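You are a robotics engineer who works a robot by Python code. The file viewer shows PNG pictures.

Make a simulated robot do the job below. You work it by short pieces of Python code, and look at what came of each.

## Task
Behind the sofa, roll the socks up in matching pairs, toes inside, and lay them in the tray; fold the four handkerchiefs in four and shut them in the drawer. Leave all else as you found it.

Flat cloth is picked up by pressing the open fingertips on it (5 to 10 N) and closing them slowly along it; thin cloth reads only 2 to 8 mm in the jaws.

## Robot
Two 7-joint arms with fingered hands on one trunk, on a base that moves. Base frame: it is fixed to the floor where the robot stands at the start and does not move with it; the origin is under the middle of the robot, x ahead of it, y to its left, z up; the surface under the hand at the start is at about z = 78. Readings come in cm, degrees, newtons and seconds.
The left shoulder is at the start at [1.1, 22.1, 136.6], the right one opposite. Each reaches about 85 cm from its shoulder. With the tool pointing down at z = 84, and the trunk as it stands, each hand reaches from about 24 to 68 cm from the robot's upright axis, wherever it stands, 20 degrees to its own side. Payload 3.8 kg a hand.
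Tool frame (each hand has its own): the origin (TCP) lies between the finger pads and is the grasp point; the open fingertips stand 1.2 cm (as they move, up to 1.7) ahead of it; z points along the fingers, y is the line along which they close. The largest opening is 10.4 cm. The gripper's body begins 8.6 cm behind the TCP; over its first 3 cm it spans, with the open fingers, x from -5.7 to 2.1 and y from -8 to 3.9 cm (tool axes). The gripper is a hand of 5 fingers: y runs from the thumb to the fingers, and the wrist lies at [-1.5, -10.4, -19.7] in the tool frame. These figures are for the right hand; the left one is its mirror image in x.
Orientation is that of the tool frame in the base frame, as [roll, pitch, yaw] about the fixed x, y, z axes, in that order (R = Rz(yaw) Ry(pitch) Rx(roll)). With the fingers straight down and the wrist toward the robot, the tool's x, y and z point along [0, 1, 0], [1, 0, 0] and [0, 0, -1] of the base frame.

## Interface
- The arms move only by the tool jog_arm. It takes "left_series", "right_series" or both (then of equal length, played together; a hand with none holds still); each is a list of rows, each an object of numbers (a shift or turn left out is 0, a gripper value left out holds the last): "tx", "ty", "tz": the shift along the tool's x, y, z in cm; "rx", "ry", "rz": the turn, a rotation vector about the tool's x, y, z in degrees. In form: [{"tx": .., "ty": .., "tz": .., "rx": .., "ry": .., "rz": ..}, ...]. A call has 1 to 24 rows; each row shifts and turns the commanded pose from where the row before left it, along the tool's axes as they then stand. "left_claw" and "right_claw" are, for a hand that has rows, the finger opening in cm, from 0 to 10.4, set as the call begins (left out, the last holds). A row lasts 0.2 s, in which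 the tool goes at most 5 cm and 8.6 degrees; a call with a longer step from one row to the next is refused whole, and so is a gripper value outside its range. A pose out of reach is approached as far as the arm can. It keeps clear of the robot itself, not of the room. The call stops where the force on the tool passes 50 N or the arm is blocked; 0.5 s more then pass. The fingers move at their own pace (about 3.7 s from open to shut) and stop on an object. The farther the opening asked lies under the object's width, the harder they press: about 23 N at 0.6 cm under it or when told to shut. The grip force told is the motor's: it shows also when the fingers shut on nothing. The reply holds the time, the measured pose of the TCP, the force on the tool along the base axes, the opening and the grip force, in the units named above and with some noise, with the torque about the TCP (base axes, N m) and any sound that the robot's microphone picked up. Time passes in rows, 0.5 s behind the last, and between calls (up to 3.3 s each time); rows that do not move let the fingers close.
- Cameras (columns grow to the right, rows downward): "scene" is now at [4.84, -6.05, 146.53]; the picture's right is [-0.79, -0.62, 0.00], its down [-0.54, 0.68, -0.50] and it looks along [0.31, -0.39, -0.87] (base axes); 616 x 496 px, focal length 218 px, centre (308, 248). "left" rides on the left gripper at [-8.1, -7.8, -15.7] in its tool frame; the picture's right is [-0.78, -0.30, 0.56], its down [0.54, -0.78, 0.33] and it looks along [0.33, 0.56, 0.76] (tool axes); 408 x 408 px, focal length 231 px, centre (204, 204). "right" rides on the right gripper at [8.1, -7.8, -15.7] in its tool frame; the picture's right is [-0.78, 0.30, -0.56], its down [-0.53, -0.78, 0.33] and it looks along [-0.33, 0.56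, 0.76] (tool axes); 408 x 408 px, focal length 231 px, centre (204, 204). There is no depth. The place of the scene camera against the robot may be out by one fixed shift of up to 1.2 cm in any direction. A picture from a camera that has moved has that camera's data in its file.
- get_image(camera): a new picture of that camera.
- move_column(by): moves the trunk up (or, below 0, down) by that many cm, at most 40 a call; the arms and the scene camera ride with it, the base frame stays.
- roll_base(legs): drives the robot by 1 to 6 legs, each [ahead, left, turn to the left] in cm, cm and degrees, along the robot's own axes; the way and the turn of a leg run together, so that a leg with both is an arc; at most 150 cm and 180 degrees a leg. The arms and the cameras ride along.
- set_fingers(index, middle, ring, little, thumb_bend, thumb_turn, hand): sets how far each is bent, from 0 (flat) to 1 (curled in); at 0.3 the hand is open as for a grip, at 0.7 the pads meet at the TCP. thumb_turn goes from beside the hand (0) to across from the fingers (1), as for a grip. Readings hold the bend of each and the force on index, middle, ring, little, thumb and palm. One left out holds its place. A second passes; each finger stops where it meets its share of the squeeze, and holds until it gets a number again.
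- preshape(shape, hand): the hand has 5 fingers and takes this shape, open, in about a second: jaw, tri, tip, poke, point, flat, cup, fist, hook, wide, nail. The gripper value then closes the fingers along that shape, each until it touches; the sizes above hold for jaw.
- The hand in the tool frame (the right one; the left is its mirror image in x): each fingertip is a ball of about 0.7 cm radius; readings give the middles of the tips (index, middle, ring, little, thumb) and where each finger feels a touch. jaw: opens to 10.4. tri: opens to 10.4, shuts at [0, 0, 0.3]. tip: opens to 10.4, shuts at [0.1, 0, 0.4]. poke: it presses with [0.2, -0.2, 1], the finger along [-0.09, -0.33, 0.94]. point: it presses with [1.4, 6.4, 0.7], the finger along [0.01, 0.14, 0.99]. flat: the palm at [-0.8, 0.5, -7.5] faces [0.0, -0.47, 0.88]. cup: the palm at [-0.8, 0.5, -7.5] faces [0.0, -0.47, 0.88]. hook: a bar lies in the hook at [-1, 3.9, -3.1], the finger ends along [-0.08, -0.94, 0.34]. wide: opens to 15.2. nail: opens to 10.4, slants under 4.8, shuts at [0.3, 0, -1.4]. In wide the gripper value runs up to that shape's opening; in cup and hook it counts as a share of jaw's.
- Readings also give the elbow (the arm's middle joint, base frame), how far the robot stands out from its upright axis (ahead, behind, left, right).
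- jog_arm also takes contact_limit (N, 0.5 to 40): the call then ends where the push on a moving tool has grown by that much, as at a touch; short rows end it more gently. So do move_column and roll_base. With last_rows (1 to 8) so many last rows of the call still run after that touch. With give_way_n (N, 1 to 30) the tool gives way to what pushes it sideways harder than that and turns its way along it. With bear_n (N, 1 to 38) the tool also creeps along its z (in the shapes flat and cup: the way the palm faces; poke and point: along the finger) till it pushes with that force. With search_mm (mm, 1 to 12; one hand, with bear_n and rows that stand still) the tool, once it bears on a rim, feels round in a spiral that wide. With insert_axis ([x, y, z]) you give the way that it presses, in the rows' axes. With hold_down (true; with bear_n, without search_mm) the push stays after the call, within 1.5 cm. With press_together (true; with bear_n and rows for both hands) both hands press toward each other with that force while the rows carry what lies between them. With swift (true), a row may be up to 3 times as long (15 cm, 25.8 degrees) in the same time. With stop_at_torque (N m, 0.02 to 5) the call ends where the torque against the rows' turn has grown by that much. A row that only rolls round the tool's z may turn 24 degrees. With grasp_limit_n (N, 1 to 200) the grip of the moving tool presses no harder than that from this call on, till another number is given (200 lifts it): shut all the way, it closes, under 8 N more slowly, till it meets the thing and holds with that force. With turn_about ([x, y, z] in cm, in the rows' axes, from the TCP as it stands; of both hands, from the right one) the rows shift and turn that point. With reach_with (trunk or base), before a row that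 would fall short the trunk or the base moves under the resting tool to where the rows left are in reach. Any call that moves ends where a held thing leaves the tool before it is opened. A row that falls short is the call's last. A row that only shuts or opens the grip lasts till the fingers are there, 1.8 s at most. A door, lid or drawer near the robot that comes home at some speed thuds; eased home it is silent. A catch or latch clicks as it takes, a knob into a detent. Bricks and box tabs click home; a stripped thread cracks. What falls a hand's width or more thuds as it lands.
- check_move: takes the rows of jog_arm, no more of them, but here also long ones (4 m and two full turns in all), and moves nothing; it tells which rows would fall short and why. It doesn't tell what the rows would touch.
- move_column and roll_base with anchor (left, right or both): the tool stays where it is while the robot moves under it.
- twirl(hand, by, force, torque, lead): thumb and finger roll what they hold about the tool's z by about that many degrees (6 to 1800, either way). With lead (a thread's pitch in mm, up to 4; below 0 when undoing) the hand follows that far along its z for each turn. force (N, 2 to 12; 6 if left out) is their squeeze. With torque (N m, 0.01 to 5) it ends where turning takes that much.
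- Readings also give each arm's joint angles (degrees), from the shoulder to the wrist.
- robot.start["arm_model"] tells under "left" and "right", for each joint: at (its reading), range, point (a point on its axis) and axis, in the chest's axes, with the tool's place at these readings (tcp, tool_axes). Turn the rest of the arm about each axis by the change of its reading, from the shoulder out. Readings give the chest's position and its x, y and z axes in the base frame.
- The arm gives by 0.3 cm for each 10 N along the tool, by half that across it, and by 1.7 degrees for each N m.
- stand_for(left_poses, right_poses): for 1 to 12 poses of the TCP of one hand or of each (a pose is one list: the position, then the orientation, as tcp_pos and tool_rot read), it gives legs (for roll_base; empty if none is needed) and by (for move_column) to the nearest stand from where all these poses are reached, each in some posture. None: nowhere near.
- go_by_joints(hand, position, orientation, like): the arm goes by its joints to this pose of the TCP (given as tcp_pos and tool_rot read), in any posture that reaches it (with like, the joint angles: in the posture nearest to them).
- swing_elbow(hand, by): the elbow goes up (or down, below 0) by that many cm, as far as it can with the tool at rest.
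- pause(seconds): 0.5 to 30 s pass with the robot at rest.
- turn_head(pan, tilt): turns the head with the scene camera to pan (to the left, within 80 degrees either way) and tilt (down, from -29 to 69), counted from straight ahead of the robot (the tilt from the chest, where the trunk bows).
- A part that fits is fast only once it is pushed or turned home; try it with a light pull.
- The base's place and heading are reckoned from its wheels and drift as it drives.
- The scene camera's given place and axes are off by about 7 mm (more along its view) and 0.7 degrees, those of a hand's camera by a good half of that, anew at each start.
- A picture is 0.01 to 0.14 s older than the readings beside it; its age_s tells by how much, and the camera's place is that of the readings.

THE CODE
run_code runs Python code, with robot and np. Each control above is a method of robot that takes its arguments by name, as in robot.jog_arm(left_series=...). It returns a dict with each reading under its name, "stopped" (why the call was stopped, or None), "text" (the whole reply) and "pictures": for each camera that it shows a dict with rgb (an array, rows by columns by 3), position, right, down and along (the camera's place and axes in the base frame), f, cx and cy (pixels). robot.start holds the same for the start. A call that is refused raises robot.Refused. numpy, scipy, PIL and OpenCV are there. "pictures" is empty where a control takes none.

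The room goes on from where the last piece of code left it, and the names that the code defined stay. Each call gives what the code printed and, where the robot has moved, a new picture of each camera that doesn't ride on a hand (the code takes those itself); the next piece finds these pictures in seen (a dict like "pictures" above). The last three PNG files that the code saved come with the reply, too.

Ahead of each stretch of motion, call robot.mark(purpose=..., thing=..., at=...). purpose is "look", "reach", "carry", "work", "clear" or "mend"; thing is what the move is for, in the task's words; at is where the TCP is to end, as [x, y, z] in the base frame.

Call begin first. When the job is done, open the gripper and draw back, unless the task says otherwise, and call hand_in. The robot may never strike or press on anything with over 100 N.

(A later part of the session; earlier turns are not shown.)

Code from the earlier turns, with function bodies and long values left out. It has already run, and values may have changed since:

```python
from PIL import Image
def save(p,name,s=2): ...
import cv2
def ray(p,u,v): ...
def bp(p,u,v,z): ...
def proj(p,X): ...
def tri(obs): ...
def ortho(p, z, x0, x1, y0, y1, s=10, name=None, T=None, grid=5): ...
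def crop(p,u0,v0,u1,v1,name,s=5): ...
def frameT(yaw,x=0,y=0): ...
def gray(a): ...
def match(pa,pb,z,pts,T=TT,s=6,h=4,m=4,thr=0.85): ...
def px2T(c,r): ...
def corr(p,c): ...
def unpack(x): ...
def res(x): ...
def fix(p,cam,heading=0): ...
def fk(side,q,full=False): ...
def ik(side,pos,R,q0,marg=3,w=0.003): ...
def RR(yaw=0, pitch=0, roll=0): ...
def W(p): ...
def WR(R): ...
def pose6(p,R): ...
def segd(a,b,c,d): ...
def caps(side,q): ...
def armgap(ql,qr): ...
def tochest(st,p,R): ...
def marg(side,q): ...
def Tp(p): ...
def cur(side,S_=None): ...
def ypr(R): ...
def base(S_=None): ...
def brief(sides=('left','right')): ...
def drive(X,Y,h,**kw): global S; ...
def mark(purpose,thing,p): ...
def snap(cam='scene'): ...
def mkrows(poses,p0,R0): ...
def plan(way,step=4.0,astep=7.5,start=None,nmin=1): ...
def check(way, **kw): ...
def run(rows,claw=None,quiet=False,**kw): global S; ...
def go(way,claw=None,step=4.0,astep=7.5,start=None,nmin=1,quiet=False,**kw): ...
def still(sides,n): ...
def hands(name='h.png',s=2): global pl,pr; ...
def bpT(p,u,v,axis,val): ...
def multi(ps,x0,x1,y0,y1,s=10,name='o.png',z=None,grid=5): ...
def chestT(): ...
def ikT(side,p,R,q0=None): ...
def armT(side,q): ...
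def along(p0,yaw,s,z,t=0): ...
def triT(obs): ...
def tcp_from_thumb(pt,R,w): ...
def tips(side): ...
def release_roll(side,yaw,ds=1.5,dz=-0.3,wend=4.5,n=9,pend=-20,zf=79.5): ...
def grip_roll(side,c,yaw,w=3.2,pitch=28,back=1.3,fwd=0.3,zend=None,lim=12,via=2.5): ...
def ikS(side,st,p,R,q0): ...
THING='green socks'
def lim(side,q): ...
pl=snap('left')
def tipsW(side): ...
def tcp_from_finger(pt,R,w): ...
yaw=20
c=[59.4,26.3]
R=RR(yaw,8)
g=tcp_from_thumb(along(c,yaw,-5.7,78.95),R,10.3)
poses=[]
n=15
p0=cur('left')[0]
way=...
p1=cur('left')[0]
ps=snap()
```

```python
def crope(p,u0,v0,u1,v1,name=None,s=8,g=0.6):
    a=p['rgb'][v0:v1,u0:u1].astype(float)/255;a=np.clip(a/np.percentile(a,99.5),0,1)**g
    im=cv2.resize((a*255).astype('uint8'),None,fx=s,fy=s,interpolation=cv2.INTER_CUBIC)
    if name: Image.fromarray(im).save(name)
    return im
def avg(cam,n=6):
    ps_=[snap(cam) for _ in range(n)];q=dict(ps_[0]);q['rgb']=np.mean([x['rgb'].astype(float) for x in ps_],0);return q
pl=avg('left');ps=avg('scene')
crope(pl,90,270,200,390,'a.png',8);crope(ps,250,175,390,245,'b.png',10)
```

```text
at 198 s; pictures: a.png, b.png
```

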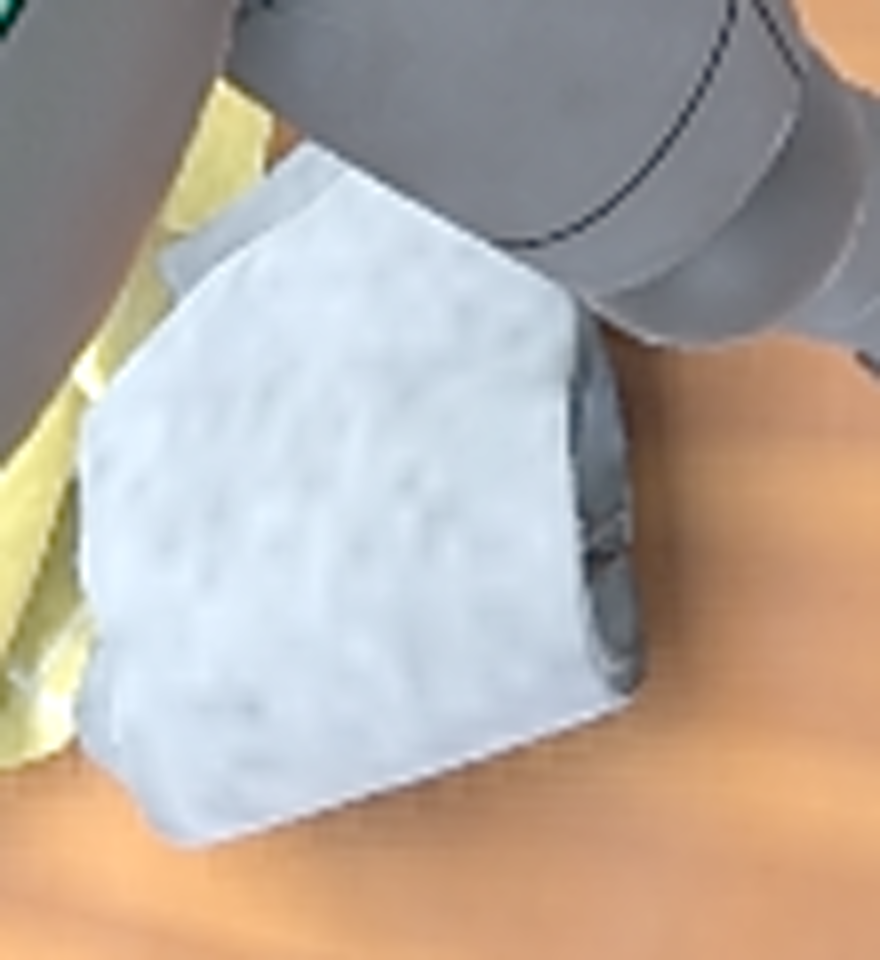

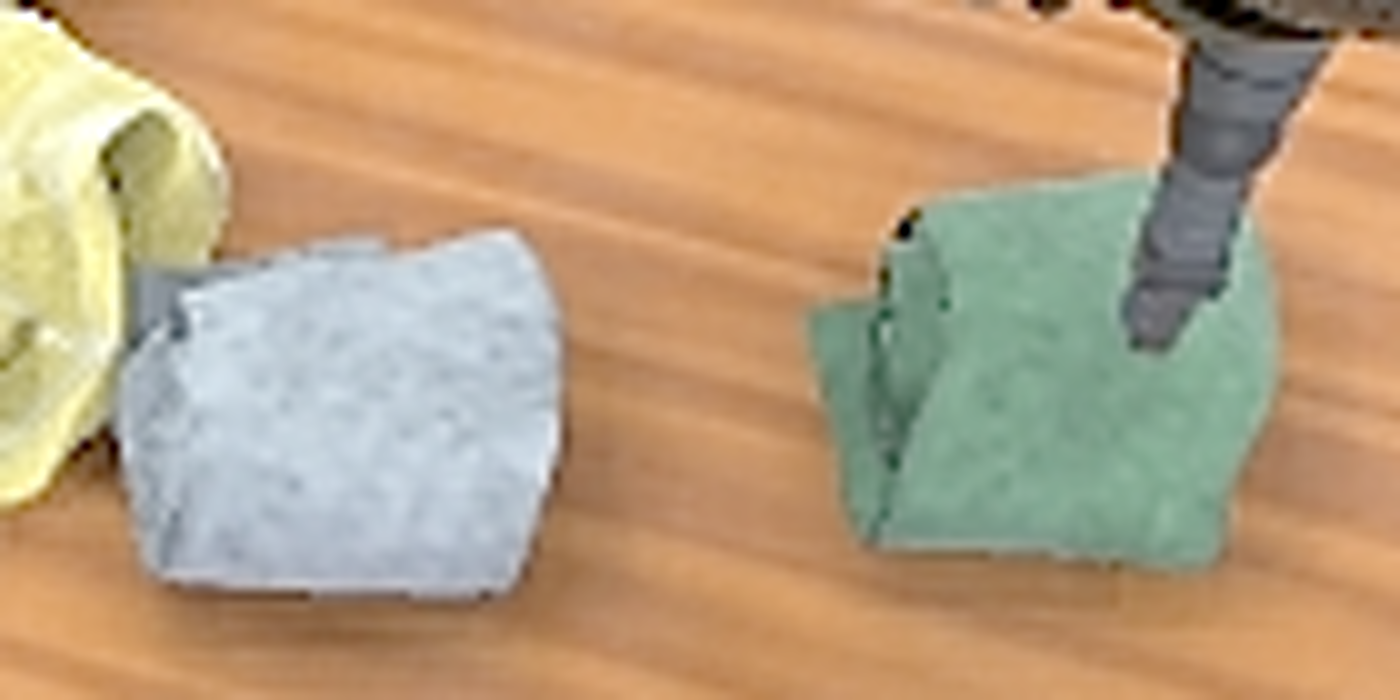

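```python
def whole_pose(c,yaw,pitch=8,half=5.7):
    R=RR(yaw,pitch);return tcp_from_thumb(along(c,yaw,-half,78.95),R,10.3),R
def whole_close(side,c,yaw,wend=1.4,pitch=8,dp=10,half=5.7,zf0=80.5,zf1=79.9,back=2.6):
    poses=[];n=int((10.3-wend)/0.56)+1
    for i in range(1,n+1):
        w=max(wend,10.3-0.56*i);f=(10.3-w)/(10.3-wend)
        Rr=RR(yaw,pitch-dp*f);poses.append((tcp_from_finger(along(c,yaw,11.6-half-back*f,zf0+(zf1-zf0)*f),Rr,w),Rr))
    mark('work',THING,poses[-1][0])
    run({side:mkrows(poses,*cur(side))},claw={side:wend})
THING='grey socks';cg=[48.3,42.3]
g,R=whole_pose(cg,20)
way={'left':[([50.5,37,88],RR(20,6)),(g+[0,0,5],R),(g,R)],'right':[([55,-8,89.5],RR(6)),([55.5,-2,89.5],RR(8)),([55.5,2,89],RR(10,2))]}
check(way)
mark('reach',THING,g)
go(way,claw={'left':10.3,'right':10.3},step=3)
hands('h0.png')
whole_close('left',cg,20)
hands();ps=snap();crop(ps,230,150,400,260,'s.png',6)
```

```text
check: every row is in reach
left fingertips at the last pose, as now bent (base frame): [[64.3, 23.0, 80.4], [64.3, 24.7, 80.4], [64.3, 26.4, 80.8], [64.2, 27.9, 82.3], [54.9, 23.6, 79.2]]
right fingertips at the last pose, as now bent (base frame): [[55.7, -16.7, 88.7], [55.4, -18.4, 88.8], [55.3, -20.0, 89.1], [55.1, -21.5, 90.3], [50.2, -16.4, 88.7]]
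t 200.8 stopped: None base [ 5.9 21.8  3.6] chest [  7.   22.1 116.6] bow 7.2
  left [48.17 42.31 80.11] ypr [20.2  7.6  0.2] F [ 0.1  0.3 -0.1] w 10.37 g 0.1 ff [0.0, 0.0, 0.0, 0.0, 0.0, 0.0] q [91, 54, -120, 130, 18, -79, 113]
  right [55.53  2.02 89.02] ypr [9.8 2.  0.1] F [ 0.3 -0.1 -0.2] w 10.24 g 0.0 ff [0.0, 0.0, 0.1, 0.1, 0.1, 0.1] q [25, 59, -24, 126, 40, -73, 39]
  ! left joints allow a turn about the tool's z of: [70.0, -80.0]
  ! right joints allow a turn about the tool's z of: [60.0, -210.0]
t 204.4 stopped: None base [ 5.9 21.8  3.6] chest [  7.   22.1 116.6] bow 7.2
  left [50.14 42.9  80.42] ypr [20.1 -1.8  0.1] F [-0.5  0.1  1.5] w 0.61 g 0.9 ff [0.0, 0.0, 0.1, 0.0, 0.0, 0.0] q [94, 55, -116, 123, 34, -71, 102]
  ! left joints allow a turn about the tool's z of: [60.0, -90.0]
at 205 s; pictures: scene, h0.png, h.png, s.png
```

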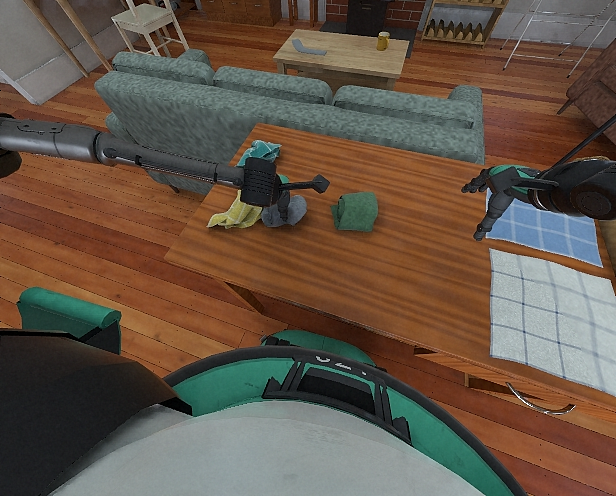

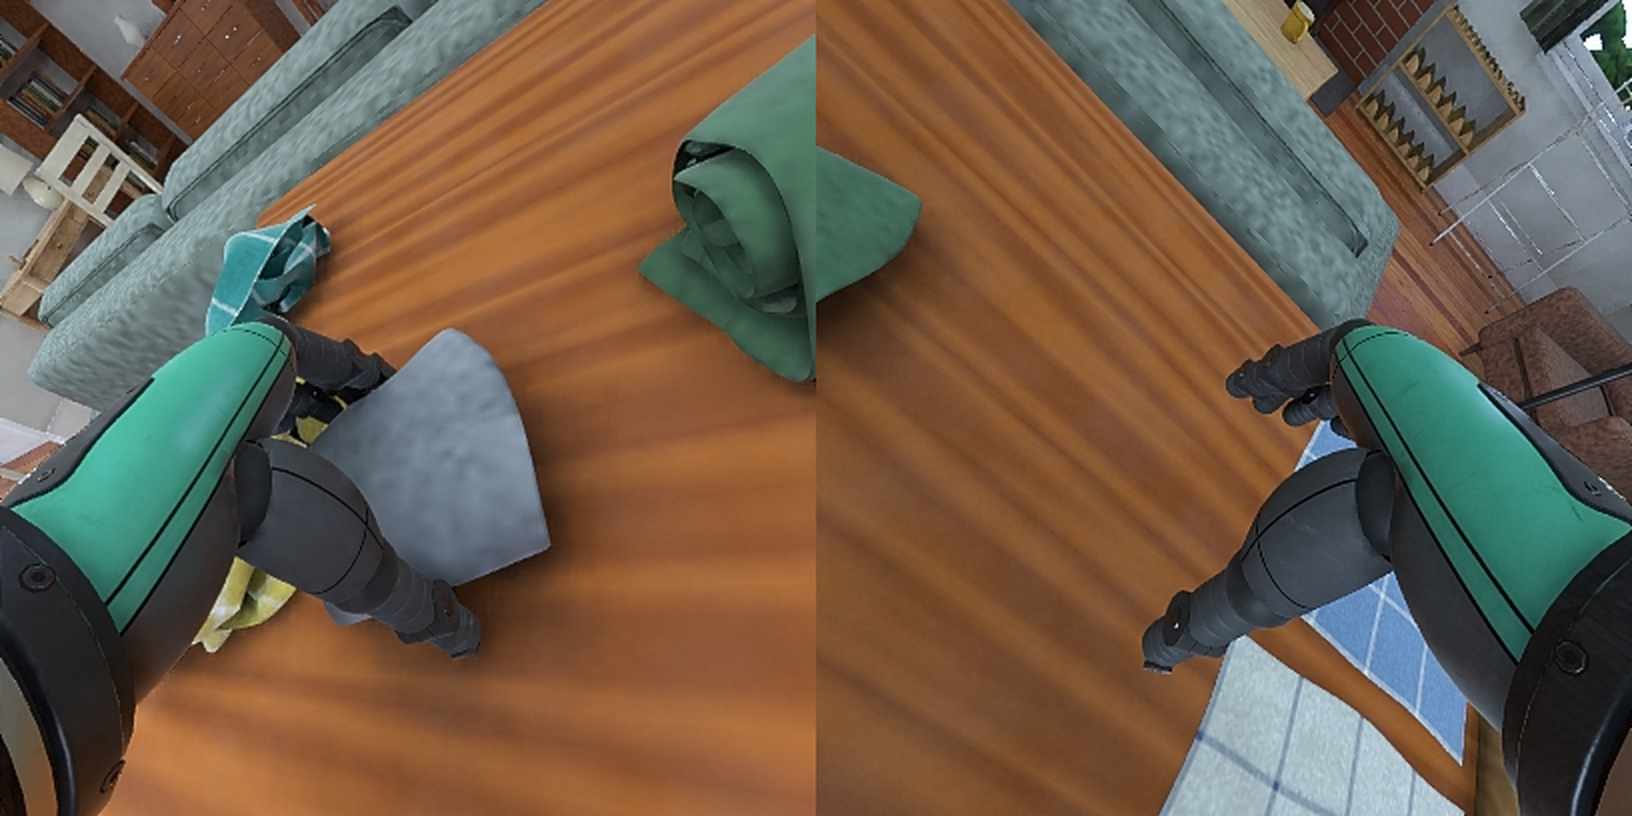

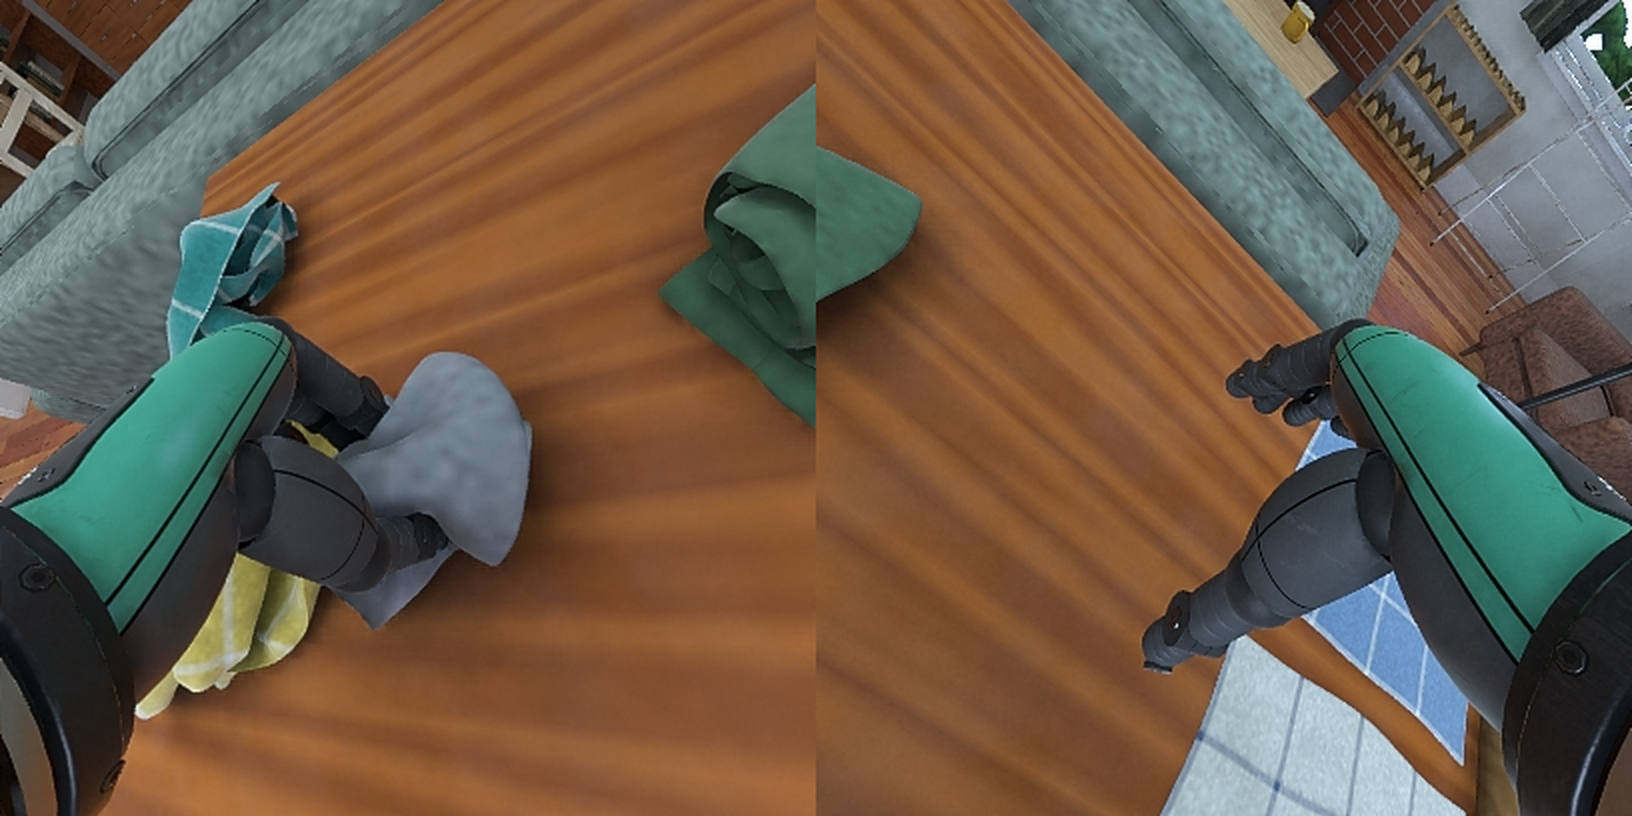

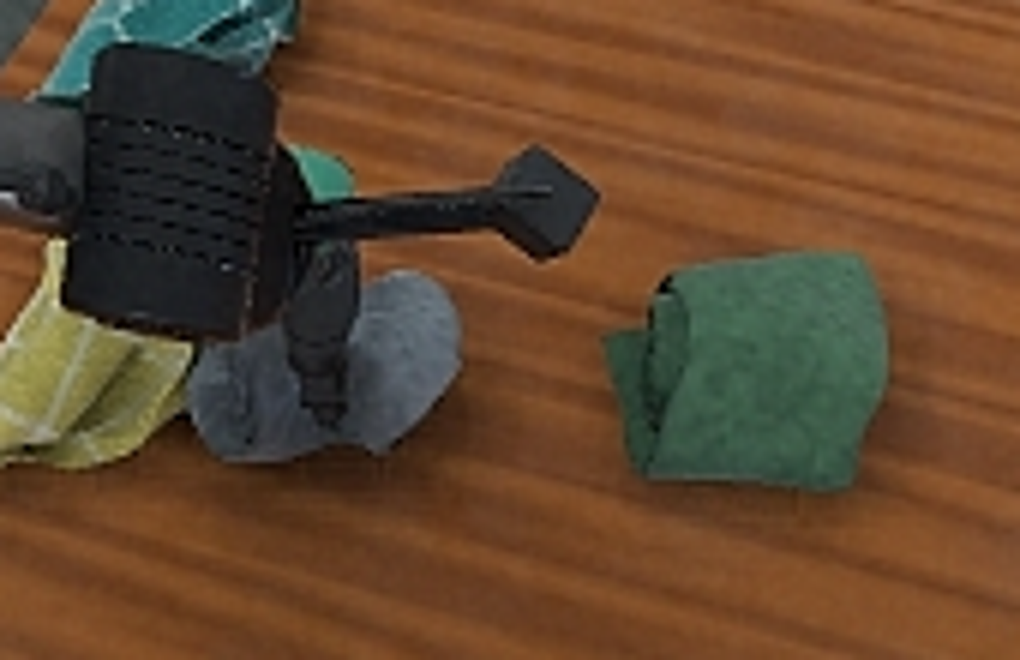

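```python
mark('carry','grey socks',[47,50,95])
go({'left':[([49,42,84],RR(20,-2)),([47.5,44,92],RR(15,0)),([47,52,95],RR(8,0))]},claw={'left':0},step=3,grasp_limit_n=12)
hands('h0.png');ps=snap();crop(ps,180,100,400,260,'s.png',5)
THING='green socks';cn=[55.3,26.0]
g,R=whole_pose(cn,14,half=5.9)
way={'right':[([55.3,18,89],RR(12,6)),(g+[0,0,5.5],R),(g,R)]}
check(way)
```

```text
t 206.4 stopped: None base [ 5.9 21.8  3.6] chest [  7.   22.1 116.7] bow 7.2
  left [47.01 52.09 95.04] ypr [ 7.9  0.1 -0.1] F [-0.1  0.2 -0.1] w 0.22 g 12.3 ff [0.0, 0.0, 0.0, 0.0, 0.1, 0.0] q [111, 88, -107, 138, 56, -67, 61]
  ! left joints allow a turn about the tool's z of: [220.0, -110.0]
check: every row is in reach
right fingertips at the last pose, as now bent (base frame): [[66.4, 5.9, 80.5], [66.4, 4.1, 80.4], [66.3, 2.5, 80.9], [65.5, 1.0, 82.6], [54.9, 6.4, 79.0]]
at 209 s; pictures: scene, h0.png, s.png
```

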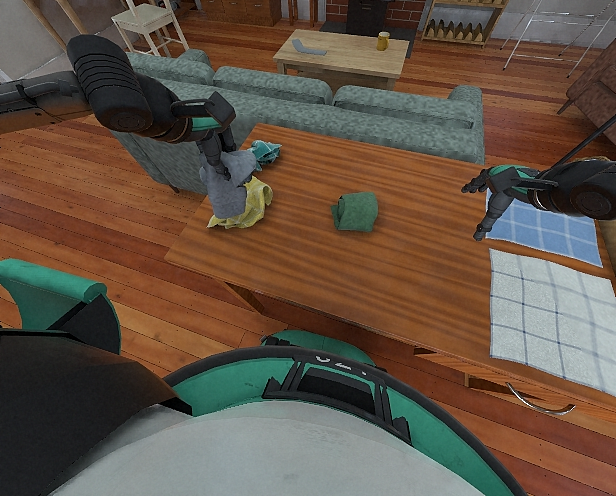

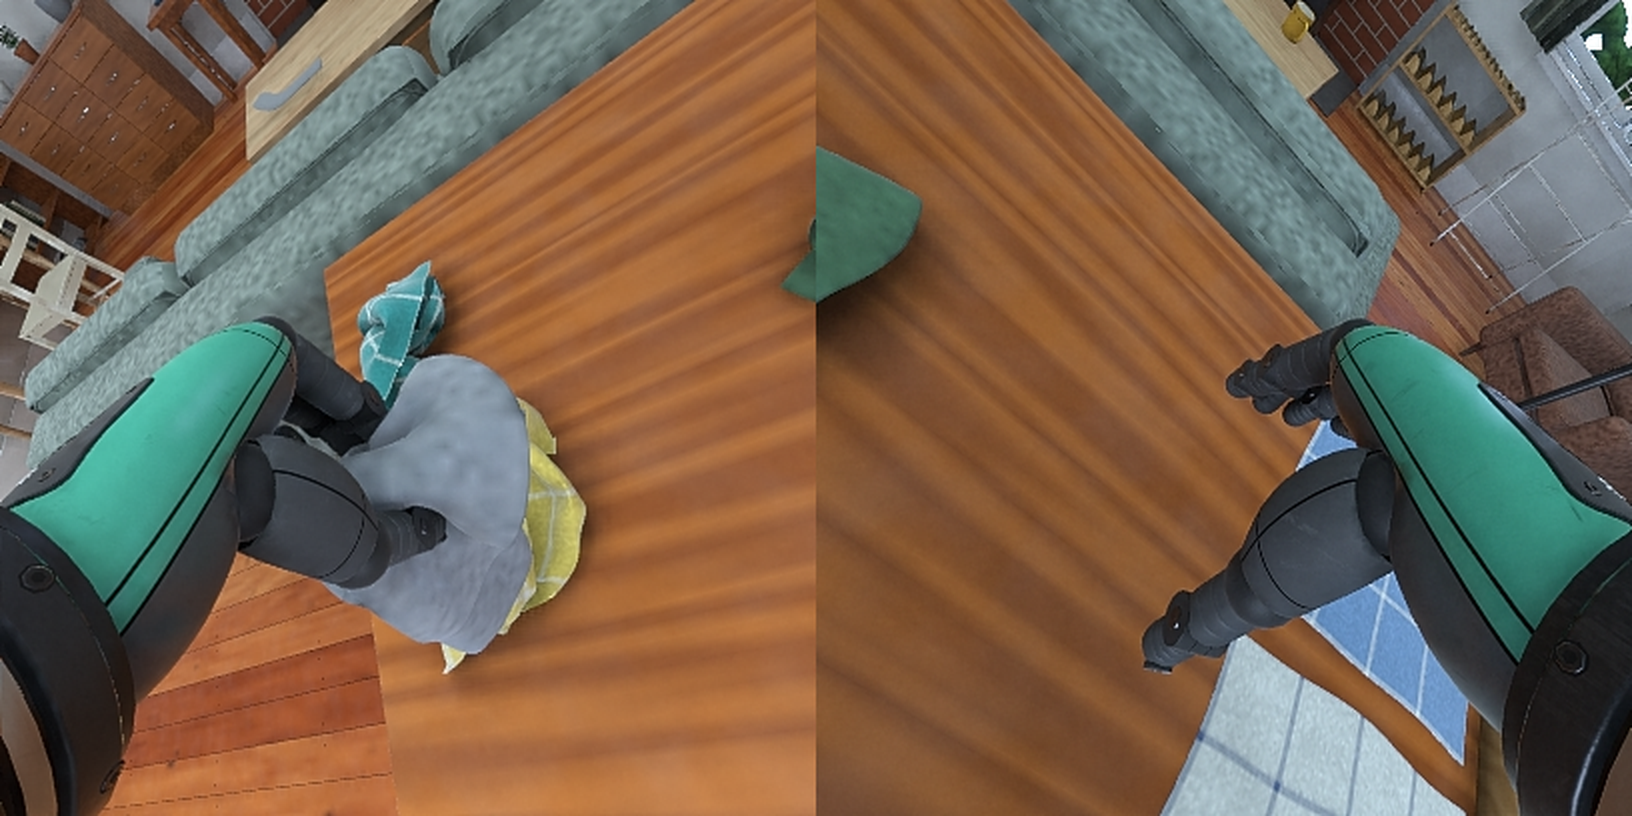

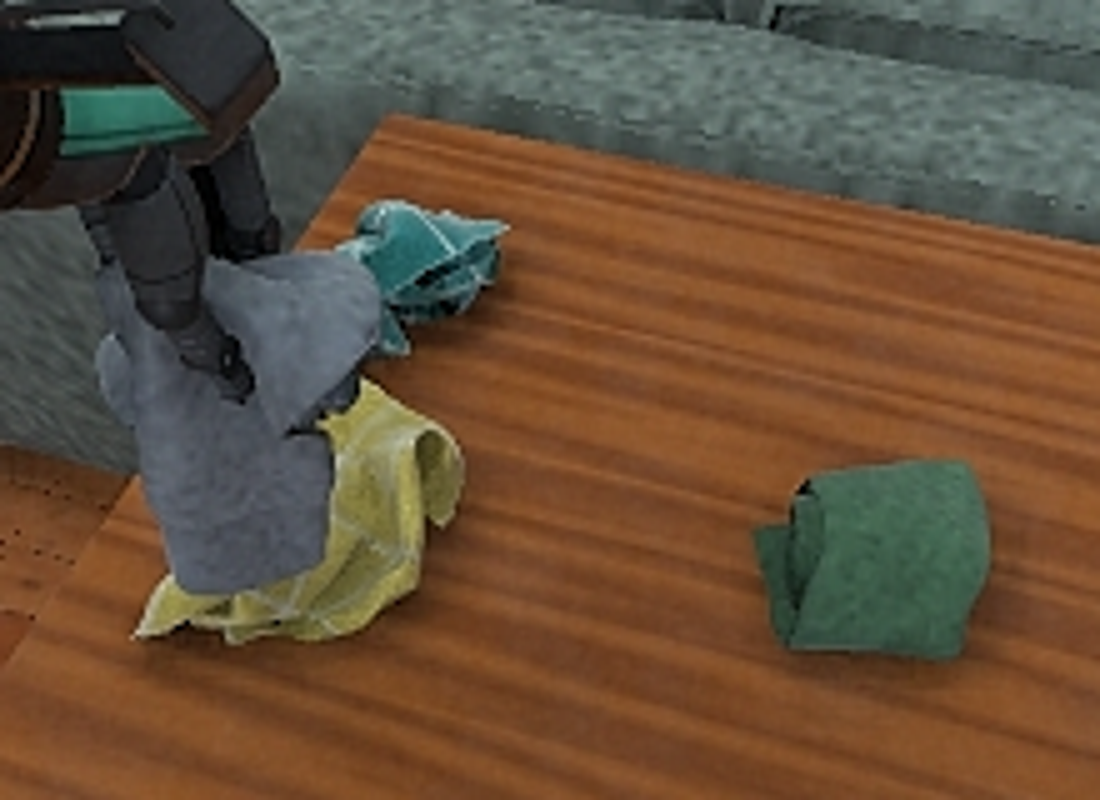

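```python
mark('reach',THING,g)
go(way,step=3.2,grasp_limit_n=12)
hands('h0.png')
whole_close('right',cn,14,half=5.9,zf0=80.6,zf1=80.2)
hands('h1.png')
mark('carry',THING,[52,14,96])
go({'right':[([56,26,84.5],RR(14,-2)),([53.5,22,93],RR(10,0)),([52,14,96],RR(4,0))]},claw={'right':0},step=3)
hands()
```

```text
t 211.1 stopped: None base [ 5.9 21.8  3.6] chest [  7.   22.1 116.7] bow 7.2
  right [55.18 25.95 79.97] ypr [14.2  7.8 -0.3] F [ 0.2 -0.  -0.2] w 10.24 g 0.1 ff [0.0, 0.0, 0.0, 0.0, 0.0, 0.1] q [37, 22, -58, 108, 2, -75, 52]
  ! right joints allow a turn about the tool's z of: [80.0, -220.0]
t 214.8 stopped: None base [ 5.9 21.8  3.6] chest [  7.   22.1 116.7] bow 7.2
  right [56.96 26.33 80.71] ypr [14.  -1.8  0.3] F [-0.3 -0.1  0.5] w 1.28 g 0.7 ff [0.1, 0.0, 0.0, 0.0, 0.0, 0.0] q [42, 17, -54, 100, 14, -81, 46]
  ! right joints allow a turn about the tool's z of: [70.0, -140.0]
t 217.0 stopped: None base [ 5.9 21.8  3.6] chest [  7.   22.1 116.6] bow 7.2
  right [51.98 14.11 95.98] ypr [ 4.2 -0.  -0.2] F [ 0.4 -0.4 -0.5] w 0.74 g 11.9 ff [0.0, 0.1, 0.0, 0.0, 0.1, 0.1] q [42, 31, -36, 130, 25, -108, 48]
  ! right joints allow a turn about the tool's z of: [100.0, -230.0]
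at 217 s; pictures: scene, h0.png, h1.png, h.png
```

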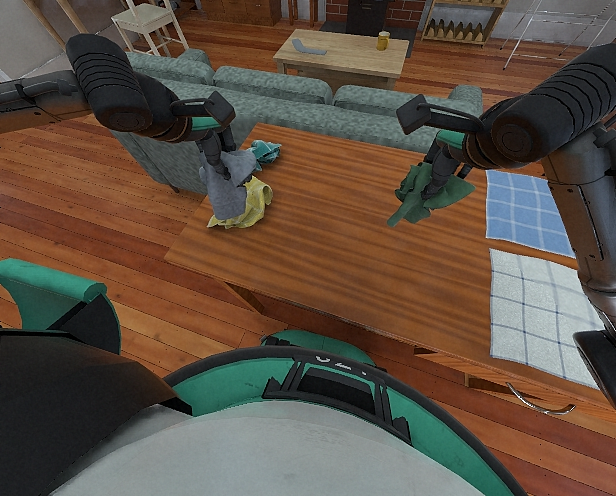

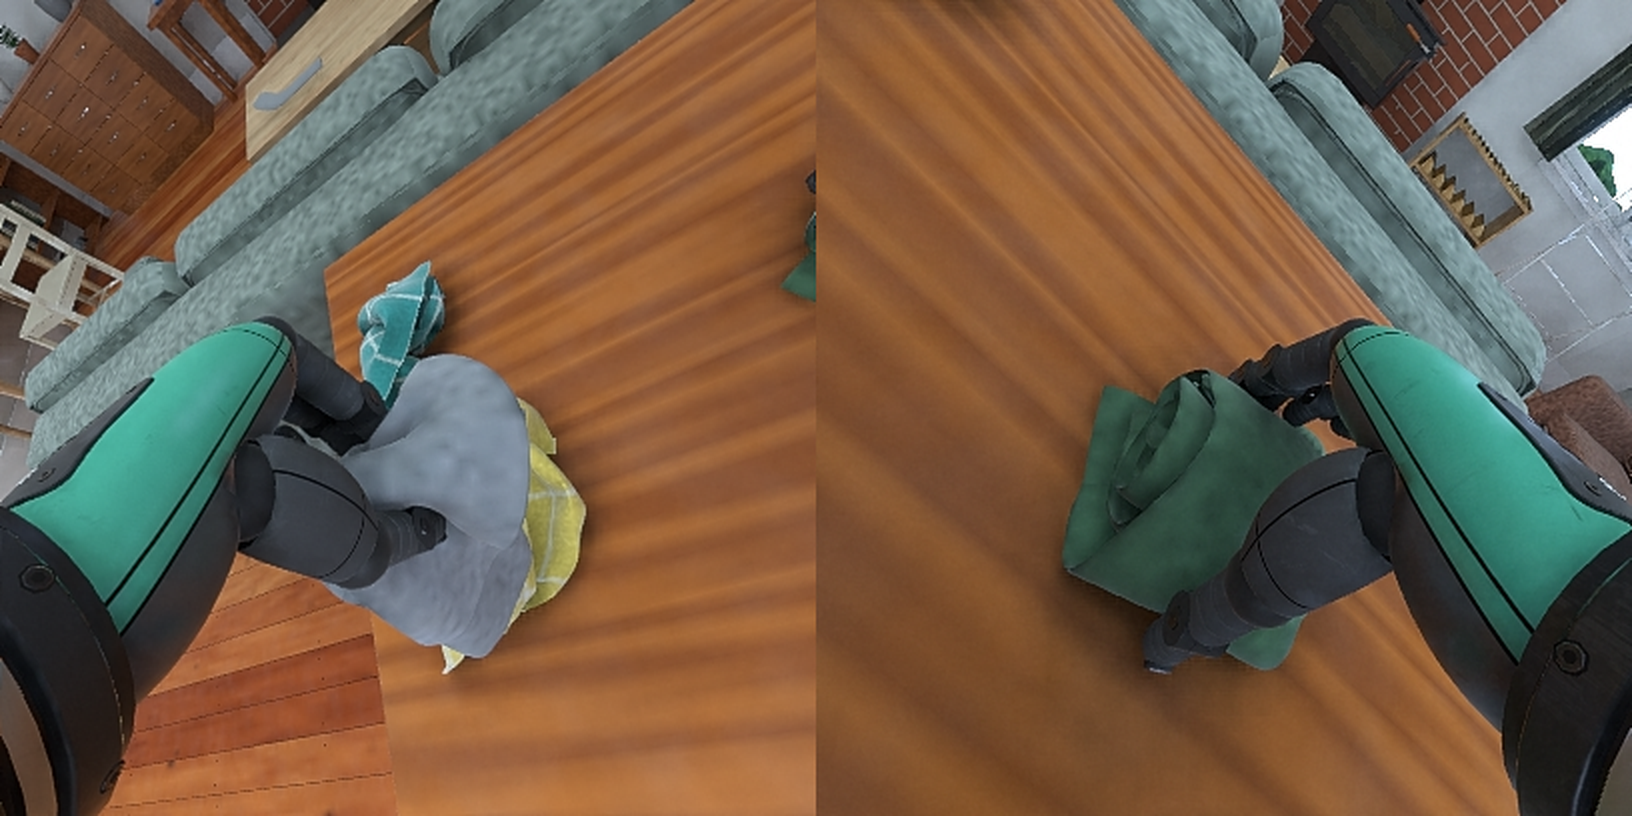

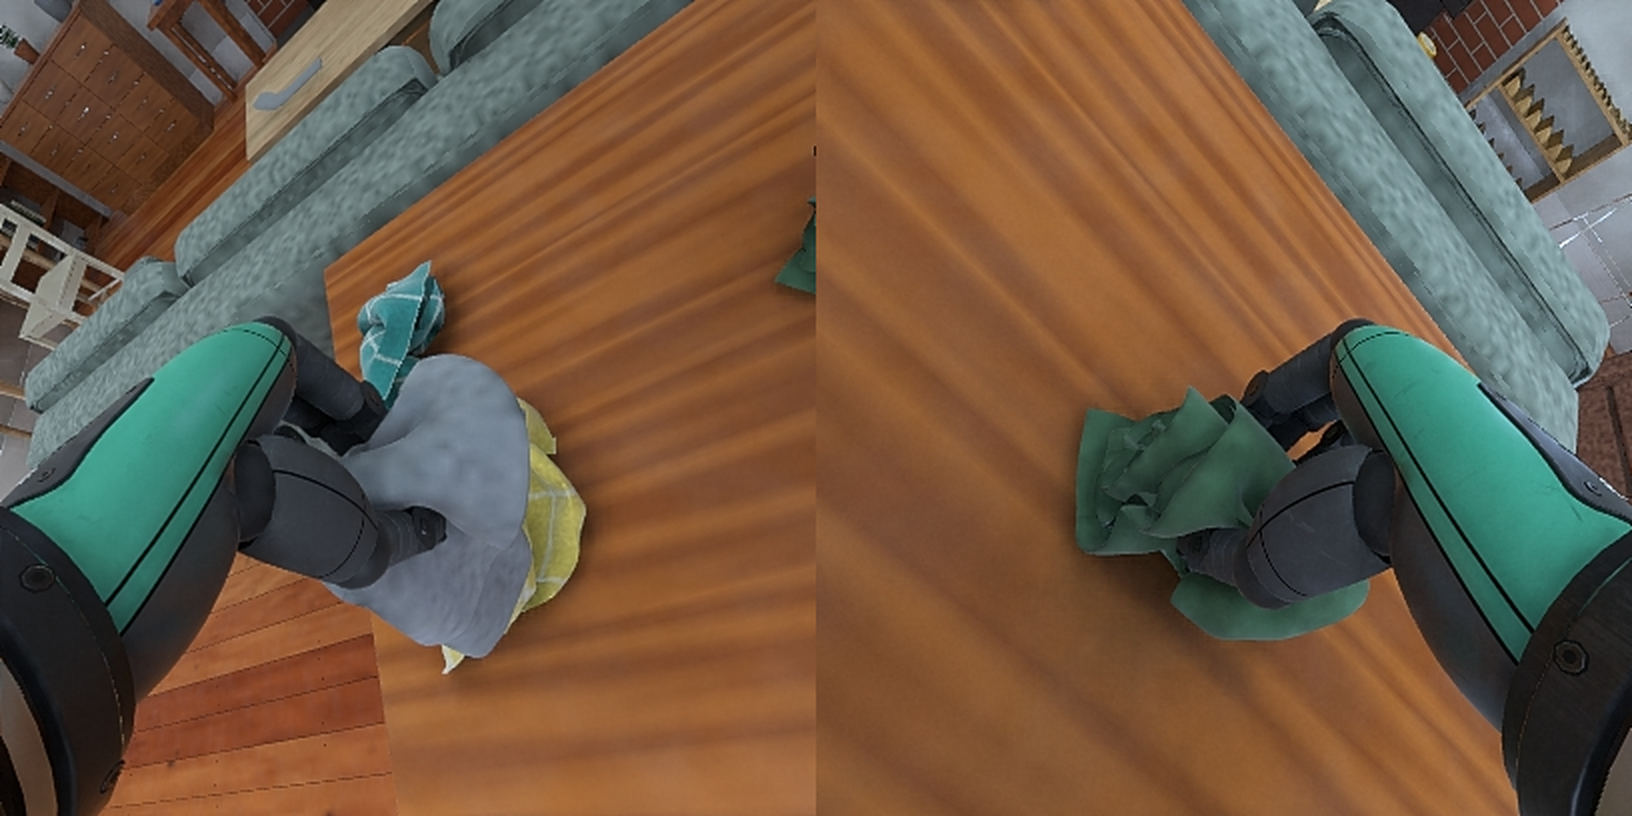

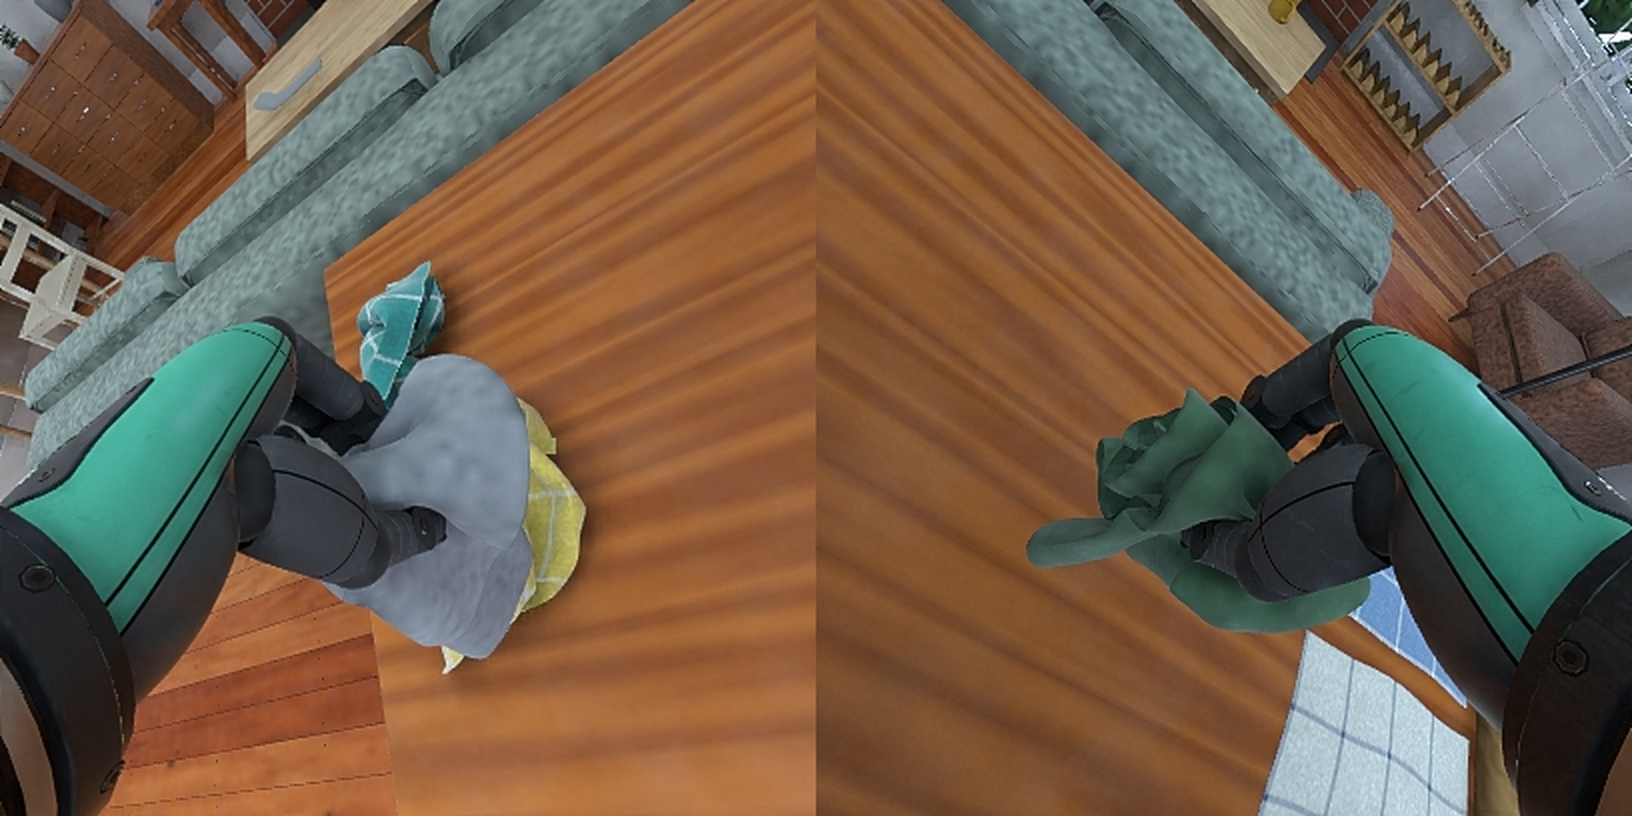

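```python
import inspect
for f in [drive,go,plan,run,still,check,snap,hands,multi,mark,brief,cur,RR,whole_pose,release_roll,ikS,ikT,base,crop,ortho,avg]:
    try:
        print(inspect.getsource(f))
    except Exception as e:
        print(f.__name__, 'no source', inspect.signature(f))
brief()
ps=snap('scene'); save(ps['rgb'],'sc.png') if False else None
print(type(ps), ps.keys())
```

```text
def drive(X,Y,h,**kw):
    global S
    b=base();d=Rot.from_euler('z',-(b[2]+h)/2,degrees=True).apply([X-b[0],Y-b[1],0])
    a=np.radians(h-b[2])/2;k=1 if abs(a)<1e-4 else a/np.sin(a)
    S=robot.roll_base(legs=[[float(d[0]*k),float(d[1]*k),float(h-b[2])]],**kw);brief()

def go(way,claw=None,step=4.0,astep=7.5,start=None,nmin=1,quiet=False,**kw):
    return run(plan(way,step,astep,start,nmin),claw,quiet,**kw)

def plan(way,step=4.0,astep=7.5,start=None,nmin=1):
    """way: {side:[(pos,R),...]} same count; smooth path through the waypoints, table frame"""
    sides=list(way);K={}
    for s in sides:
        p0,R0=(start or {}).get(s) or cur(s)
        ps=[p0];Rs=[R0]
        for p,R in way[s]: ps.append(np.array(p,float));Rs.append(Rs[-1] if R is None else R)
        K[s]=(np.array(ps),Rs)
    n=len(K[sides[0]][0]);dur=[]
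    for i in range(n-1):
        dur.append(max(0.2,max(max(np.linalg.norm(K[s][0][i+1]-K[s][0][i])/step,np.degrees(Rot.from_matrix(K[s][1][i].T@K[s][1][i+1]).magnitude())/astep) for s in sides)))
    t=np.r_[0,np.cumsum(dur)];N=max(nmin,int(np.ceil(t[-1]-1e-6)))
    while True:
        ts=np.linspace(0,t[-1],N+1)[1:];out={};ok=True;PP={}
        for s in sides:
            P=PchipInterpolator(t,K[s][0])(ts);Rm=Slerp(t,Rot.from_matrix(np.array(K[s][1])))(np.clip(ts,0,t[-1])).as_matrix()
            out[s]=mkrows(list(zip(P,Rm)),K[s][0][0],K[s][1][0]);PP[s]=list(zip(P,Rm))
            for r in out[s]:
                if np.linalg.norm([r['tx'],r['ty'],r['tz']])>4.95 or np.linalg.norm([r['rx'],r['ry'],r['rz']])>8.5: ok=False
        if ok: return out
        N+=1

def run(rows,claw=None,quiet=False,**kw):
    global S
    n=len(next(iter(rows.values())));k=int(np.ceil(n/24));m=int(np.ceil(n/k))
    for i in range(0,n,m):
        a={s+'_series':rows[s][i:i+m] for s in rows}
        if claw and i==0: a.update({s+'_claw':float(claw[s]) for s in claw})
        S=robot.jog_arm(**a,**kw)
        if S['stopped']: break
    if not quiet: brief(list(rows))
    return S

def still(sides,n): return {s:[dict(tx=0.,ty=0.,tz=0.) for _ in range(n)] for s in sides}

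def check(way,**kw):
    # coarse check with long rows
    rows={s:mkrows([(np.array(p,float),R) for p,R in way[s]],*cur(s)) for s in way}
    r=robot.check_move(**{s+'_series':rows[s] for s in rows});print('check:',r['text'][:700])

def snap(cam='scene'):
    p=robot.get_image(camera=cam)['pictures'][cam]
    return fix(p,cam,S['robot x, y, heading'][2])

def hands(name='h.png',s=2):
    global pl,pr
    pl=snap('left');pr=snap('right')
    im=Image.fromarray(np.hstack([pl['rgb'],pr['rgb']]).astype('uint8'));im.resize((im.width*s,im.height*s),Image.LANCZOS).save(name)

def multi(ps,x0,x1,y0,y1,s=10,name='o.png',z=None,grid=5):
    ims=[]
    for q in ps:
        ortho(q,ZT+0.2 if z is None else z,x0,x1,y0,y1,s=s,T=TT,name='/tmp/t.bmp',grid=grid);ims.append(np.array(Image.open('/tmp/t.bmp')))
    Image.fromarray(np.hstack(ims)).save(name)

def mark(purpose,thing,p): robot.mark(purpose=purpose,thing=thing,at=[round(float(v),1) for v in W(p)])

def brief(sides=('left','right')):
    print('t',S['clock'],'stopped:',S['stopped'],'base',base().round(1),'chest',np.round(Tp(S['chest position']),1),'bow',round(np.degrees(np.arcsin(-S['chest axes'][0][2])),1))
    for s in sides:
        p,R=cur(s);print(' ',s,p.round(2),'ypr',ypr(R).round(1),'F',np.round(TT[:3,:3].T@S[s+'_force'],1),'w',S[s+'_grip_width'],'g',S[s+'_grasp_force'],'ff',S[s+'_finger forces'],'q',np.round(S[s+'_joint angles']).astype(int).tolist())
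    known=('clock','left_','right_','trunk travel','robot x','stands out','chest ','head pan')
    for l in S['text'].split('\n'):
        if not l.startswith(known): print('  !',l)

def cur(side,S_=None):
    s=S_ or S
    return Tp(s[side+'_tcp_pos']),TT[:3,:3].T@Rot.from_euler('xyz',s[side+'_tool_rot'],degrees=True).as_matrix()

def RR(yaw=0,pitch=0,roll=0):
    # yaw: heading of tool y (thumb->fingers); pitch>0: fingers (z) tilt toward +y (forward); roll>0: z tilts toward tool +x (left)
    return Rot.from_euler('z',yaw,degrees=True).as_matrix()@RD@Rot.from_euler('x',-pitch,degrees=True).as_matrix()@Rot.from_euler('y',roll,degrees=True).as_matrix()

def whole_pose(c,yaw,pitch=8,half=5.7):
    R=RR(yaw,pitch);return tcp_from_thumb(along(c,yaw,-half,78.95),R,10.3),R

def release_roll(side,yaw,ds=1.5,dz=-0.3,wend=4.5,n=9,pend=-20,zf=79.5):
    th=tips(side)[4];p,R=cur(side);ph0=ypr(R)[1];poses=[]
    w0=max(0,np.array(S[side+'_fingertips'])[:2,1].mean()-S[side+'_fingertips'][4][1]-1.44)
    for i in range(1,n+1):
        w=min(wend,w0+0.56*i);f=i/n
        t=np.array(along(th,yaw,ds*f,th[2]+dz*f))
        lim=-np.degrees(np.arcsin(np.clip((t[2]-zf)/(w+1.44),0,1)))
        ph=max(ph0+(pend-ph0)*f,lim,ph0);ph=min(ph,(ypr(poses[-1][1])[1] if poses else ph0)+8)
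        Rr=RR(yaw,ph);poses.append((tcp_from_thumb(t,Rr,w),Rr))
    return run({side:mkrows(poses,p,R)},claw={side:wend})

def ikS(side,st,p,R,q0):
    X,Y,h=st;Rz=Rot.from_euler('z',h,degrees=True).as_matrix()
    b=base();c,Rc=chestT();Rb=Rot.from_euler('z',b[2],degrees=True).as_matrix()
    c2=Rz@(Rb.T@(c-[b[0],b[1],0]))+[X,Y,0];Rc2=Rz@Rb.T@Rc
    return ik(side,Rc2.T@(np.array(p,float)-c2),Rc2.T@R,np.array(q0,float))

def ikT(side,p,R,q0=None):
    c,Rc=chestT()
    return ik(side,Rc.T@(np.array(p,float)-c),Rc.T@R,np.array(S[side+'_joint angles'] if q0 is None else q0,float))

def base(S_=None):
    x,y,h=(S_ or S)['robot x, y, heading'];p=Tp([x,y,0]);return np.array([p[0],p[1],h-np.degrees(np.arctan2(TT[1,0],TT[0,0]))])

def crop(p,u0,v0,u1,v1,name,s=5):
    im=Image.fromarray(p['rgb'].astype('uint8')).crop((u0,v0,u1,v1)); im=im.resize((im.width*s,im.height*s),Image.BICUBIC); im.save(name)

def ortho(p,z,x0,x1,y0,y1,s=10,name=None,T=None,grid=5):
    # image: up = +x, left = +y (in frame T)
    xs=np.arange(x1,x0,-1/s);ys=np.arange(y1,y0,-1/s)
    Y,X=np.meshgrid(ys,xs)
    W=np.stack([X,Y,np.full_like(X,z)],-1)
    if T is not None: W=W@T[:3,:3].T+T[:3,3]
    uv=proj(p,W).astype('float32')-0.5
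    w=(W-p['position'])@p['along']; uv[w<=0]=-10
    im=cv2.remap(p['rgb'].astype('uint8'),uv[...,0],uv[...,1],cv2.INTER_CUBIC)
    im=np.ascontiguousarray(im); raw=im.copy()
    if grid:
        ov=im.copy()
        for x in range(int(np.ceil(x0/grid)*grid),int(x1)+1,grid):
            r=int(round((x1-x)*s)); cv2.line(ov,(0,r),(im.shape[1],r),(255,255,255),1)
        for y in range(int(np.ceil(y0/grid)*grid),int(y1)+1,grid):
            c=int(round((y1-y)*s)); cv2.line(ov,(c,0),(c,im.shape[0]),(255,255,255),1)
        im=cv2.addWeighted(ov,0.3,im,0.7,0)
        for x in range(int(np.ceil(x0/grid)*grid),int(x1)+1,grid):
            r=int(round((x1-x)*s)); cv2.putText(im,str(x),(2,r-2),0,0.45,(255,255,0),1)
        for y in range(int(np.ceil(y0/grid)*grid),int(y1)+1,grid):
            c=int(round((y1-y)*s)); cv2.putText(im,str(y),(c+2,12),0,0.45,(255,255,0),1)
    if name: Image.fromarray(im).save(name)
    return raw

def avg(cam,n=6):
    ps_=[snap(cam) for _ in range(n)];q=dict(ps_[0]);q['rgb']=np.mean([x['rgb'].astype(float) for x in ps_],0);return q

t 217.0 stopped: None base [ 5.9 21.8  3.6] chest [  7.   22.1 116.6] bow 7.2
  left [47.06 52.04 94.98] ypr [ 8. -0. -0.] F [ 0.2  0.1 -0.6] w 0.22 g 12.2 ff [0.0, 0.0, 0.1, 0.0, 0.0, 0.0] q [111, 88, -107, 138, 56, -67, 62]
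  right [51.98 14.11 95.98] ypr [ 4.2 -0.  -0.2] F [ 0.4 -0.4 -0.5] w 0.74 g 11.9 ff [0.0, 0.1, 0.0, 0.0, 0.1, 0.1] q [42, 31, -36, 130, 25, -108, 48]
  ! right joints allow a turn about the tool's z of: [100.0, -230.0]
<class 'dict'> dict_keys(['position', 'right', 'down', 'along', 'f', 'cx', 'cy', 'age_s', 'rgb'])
at 217 s; pictures: none, as the robot has not moved
```

```python
ps=avg('scene',4)
crop(ps,0,0,616,496,'sc.png',2)
hands('h.png')
multi([ps],20,95,-70,75,s=8,name='o.png')
print(np.round(Tp(ps['position']),1))
```

```text
[ 18.7  25.1 126.4]
at 217 s; pictures: sc.png, h.png, o.png
```

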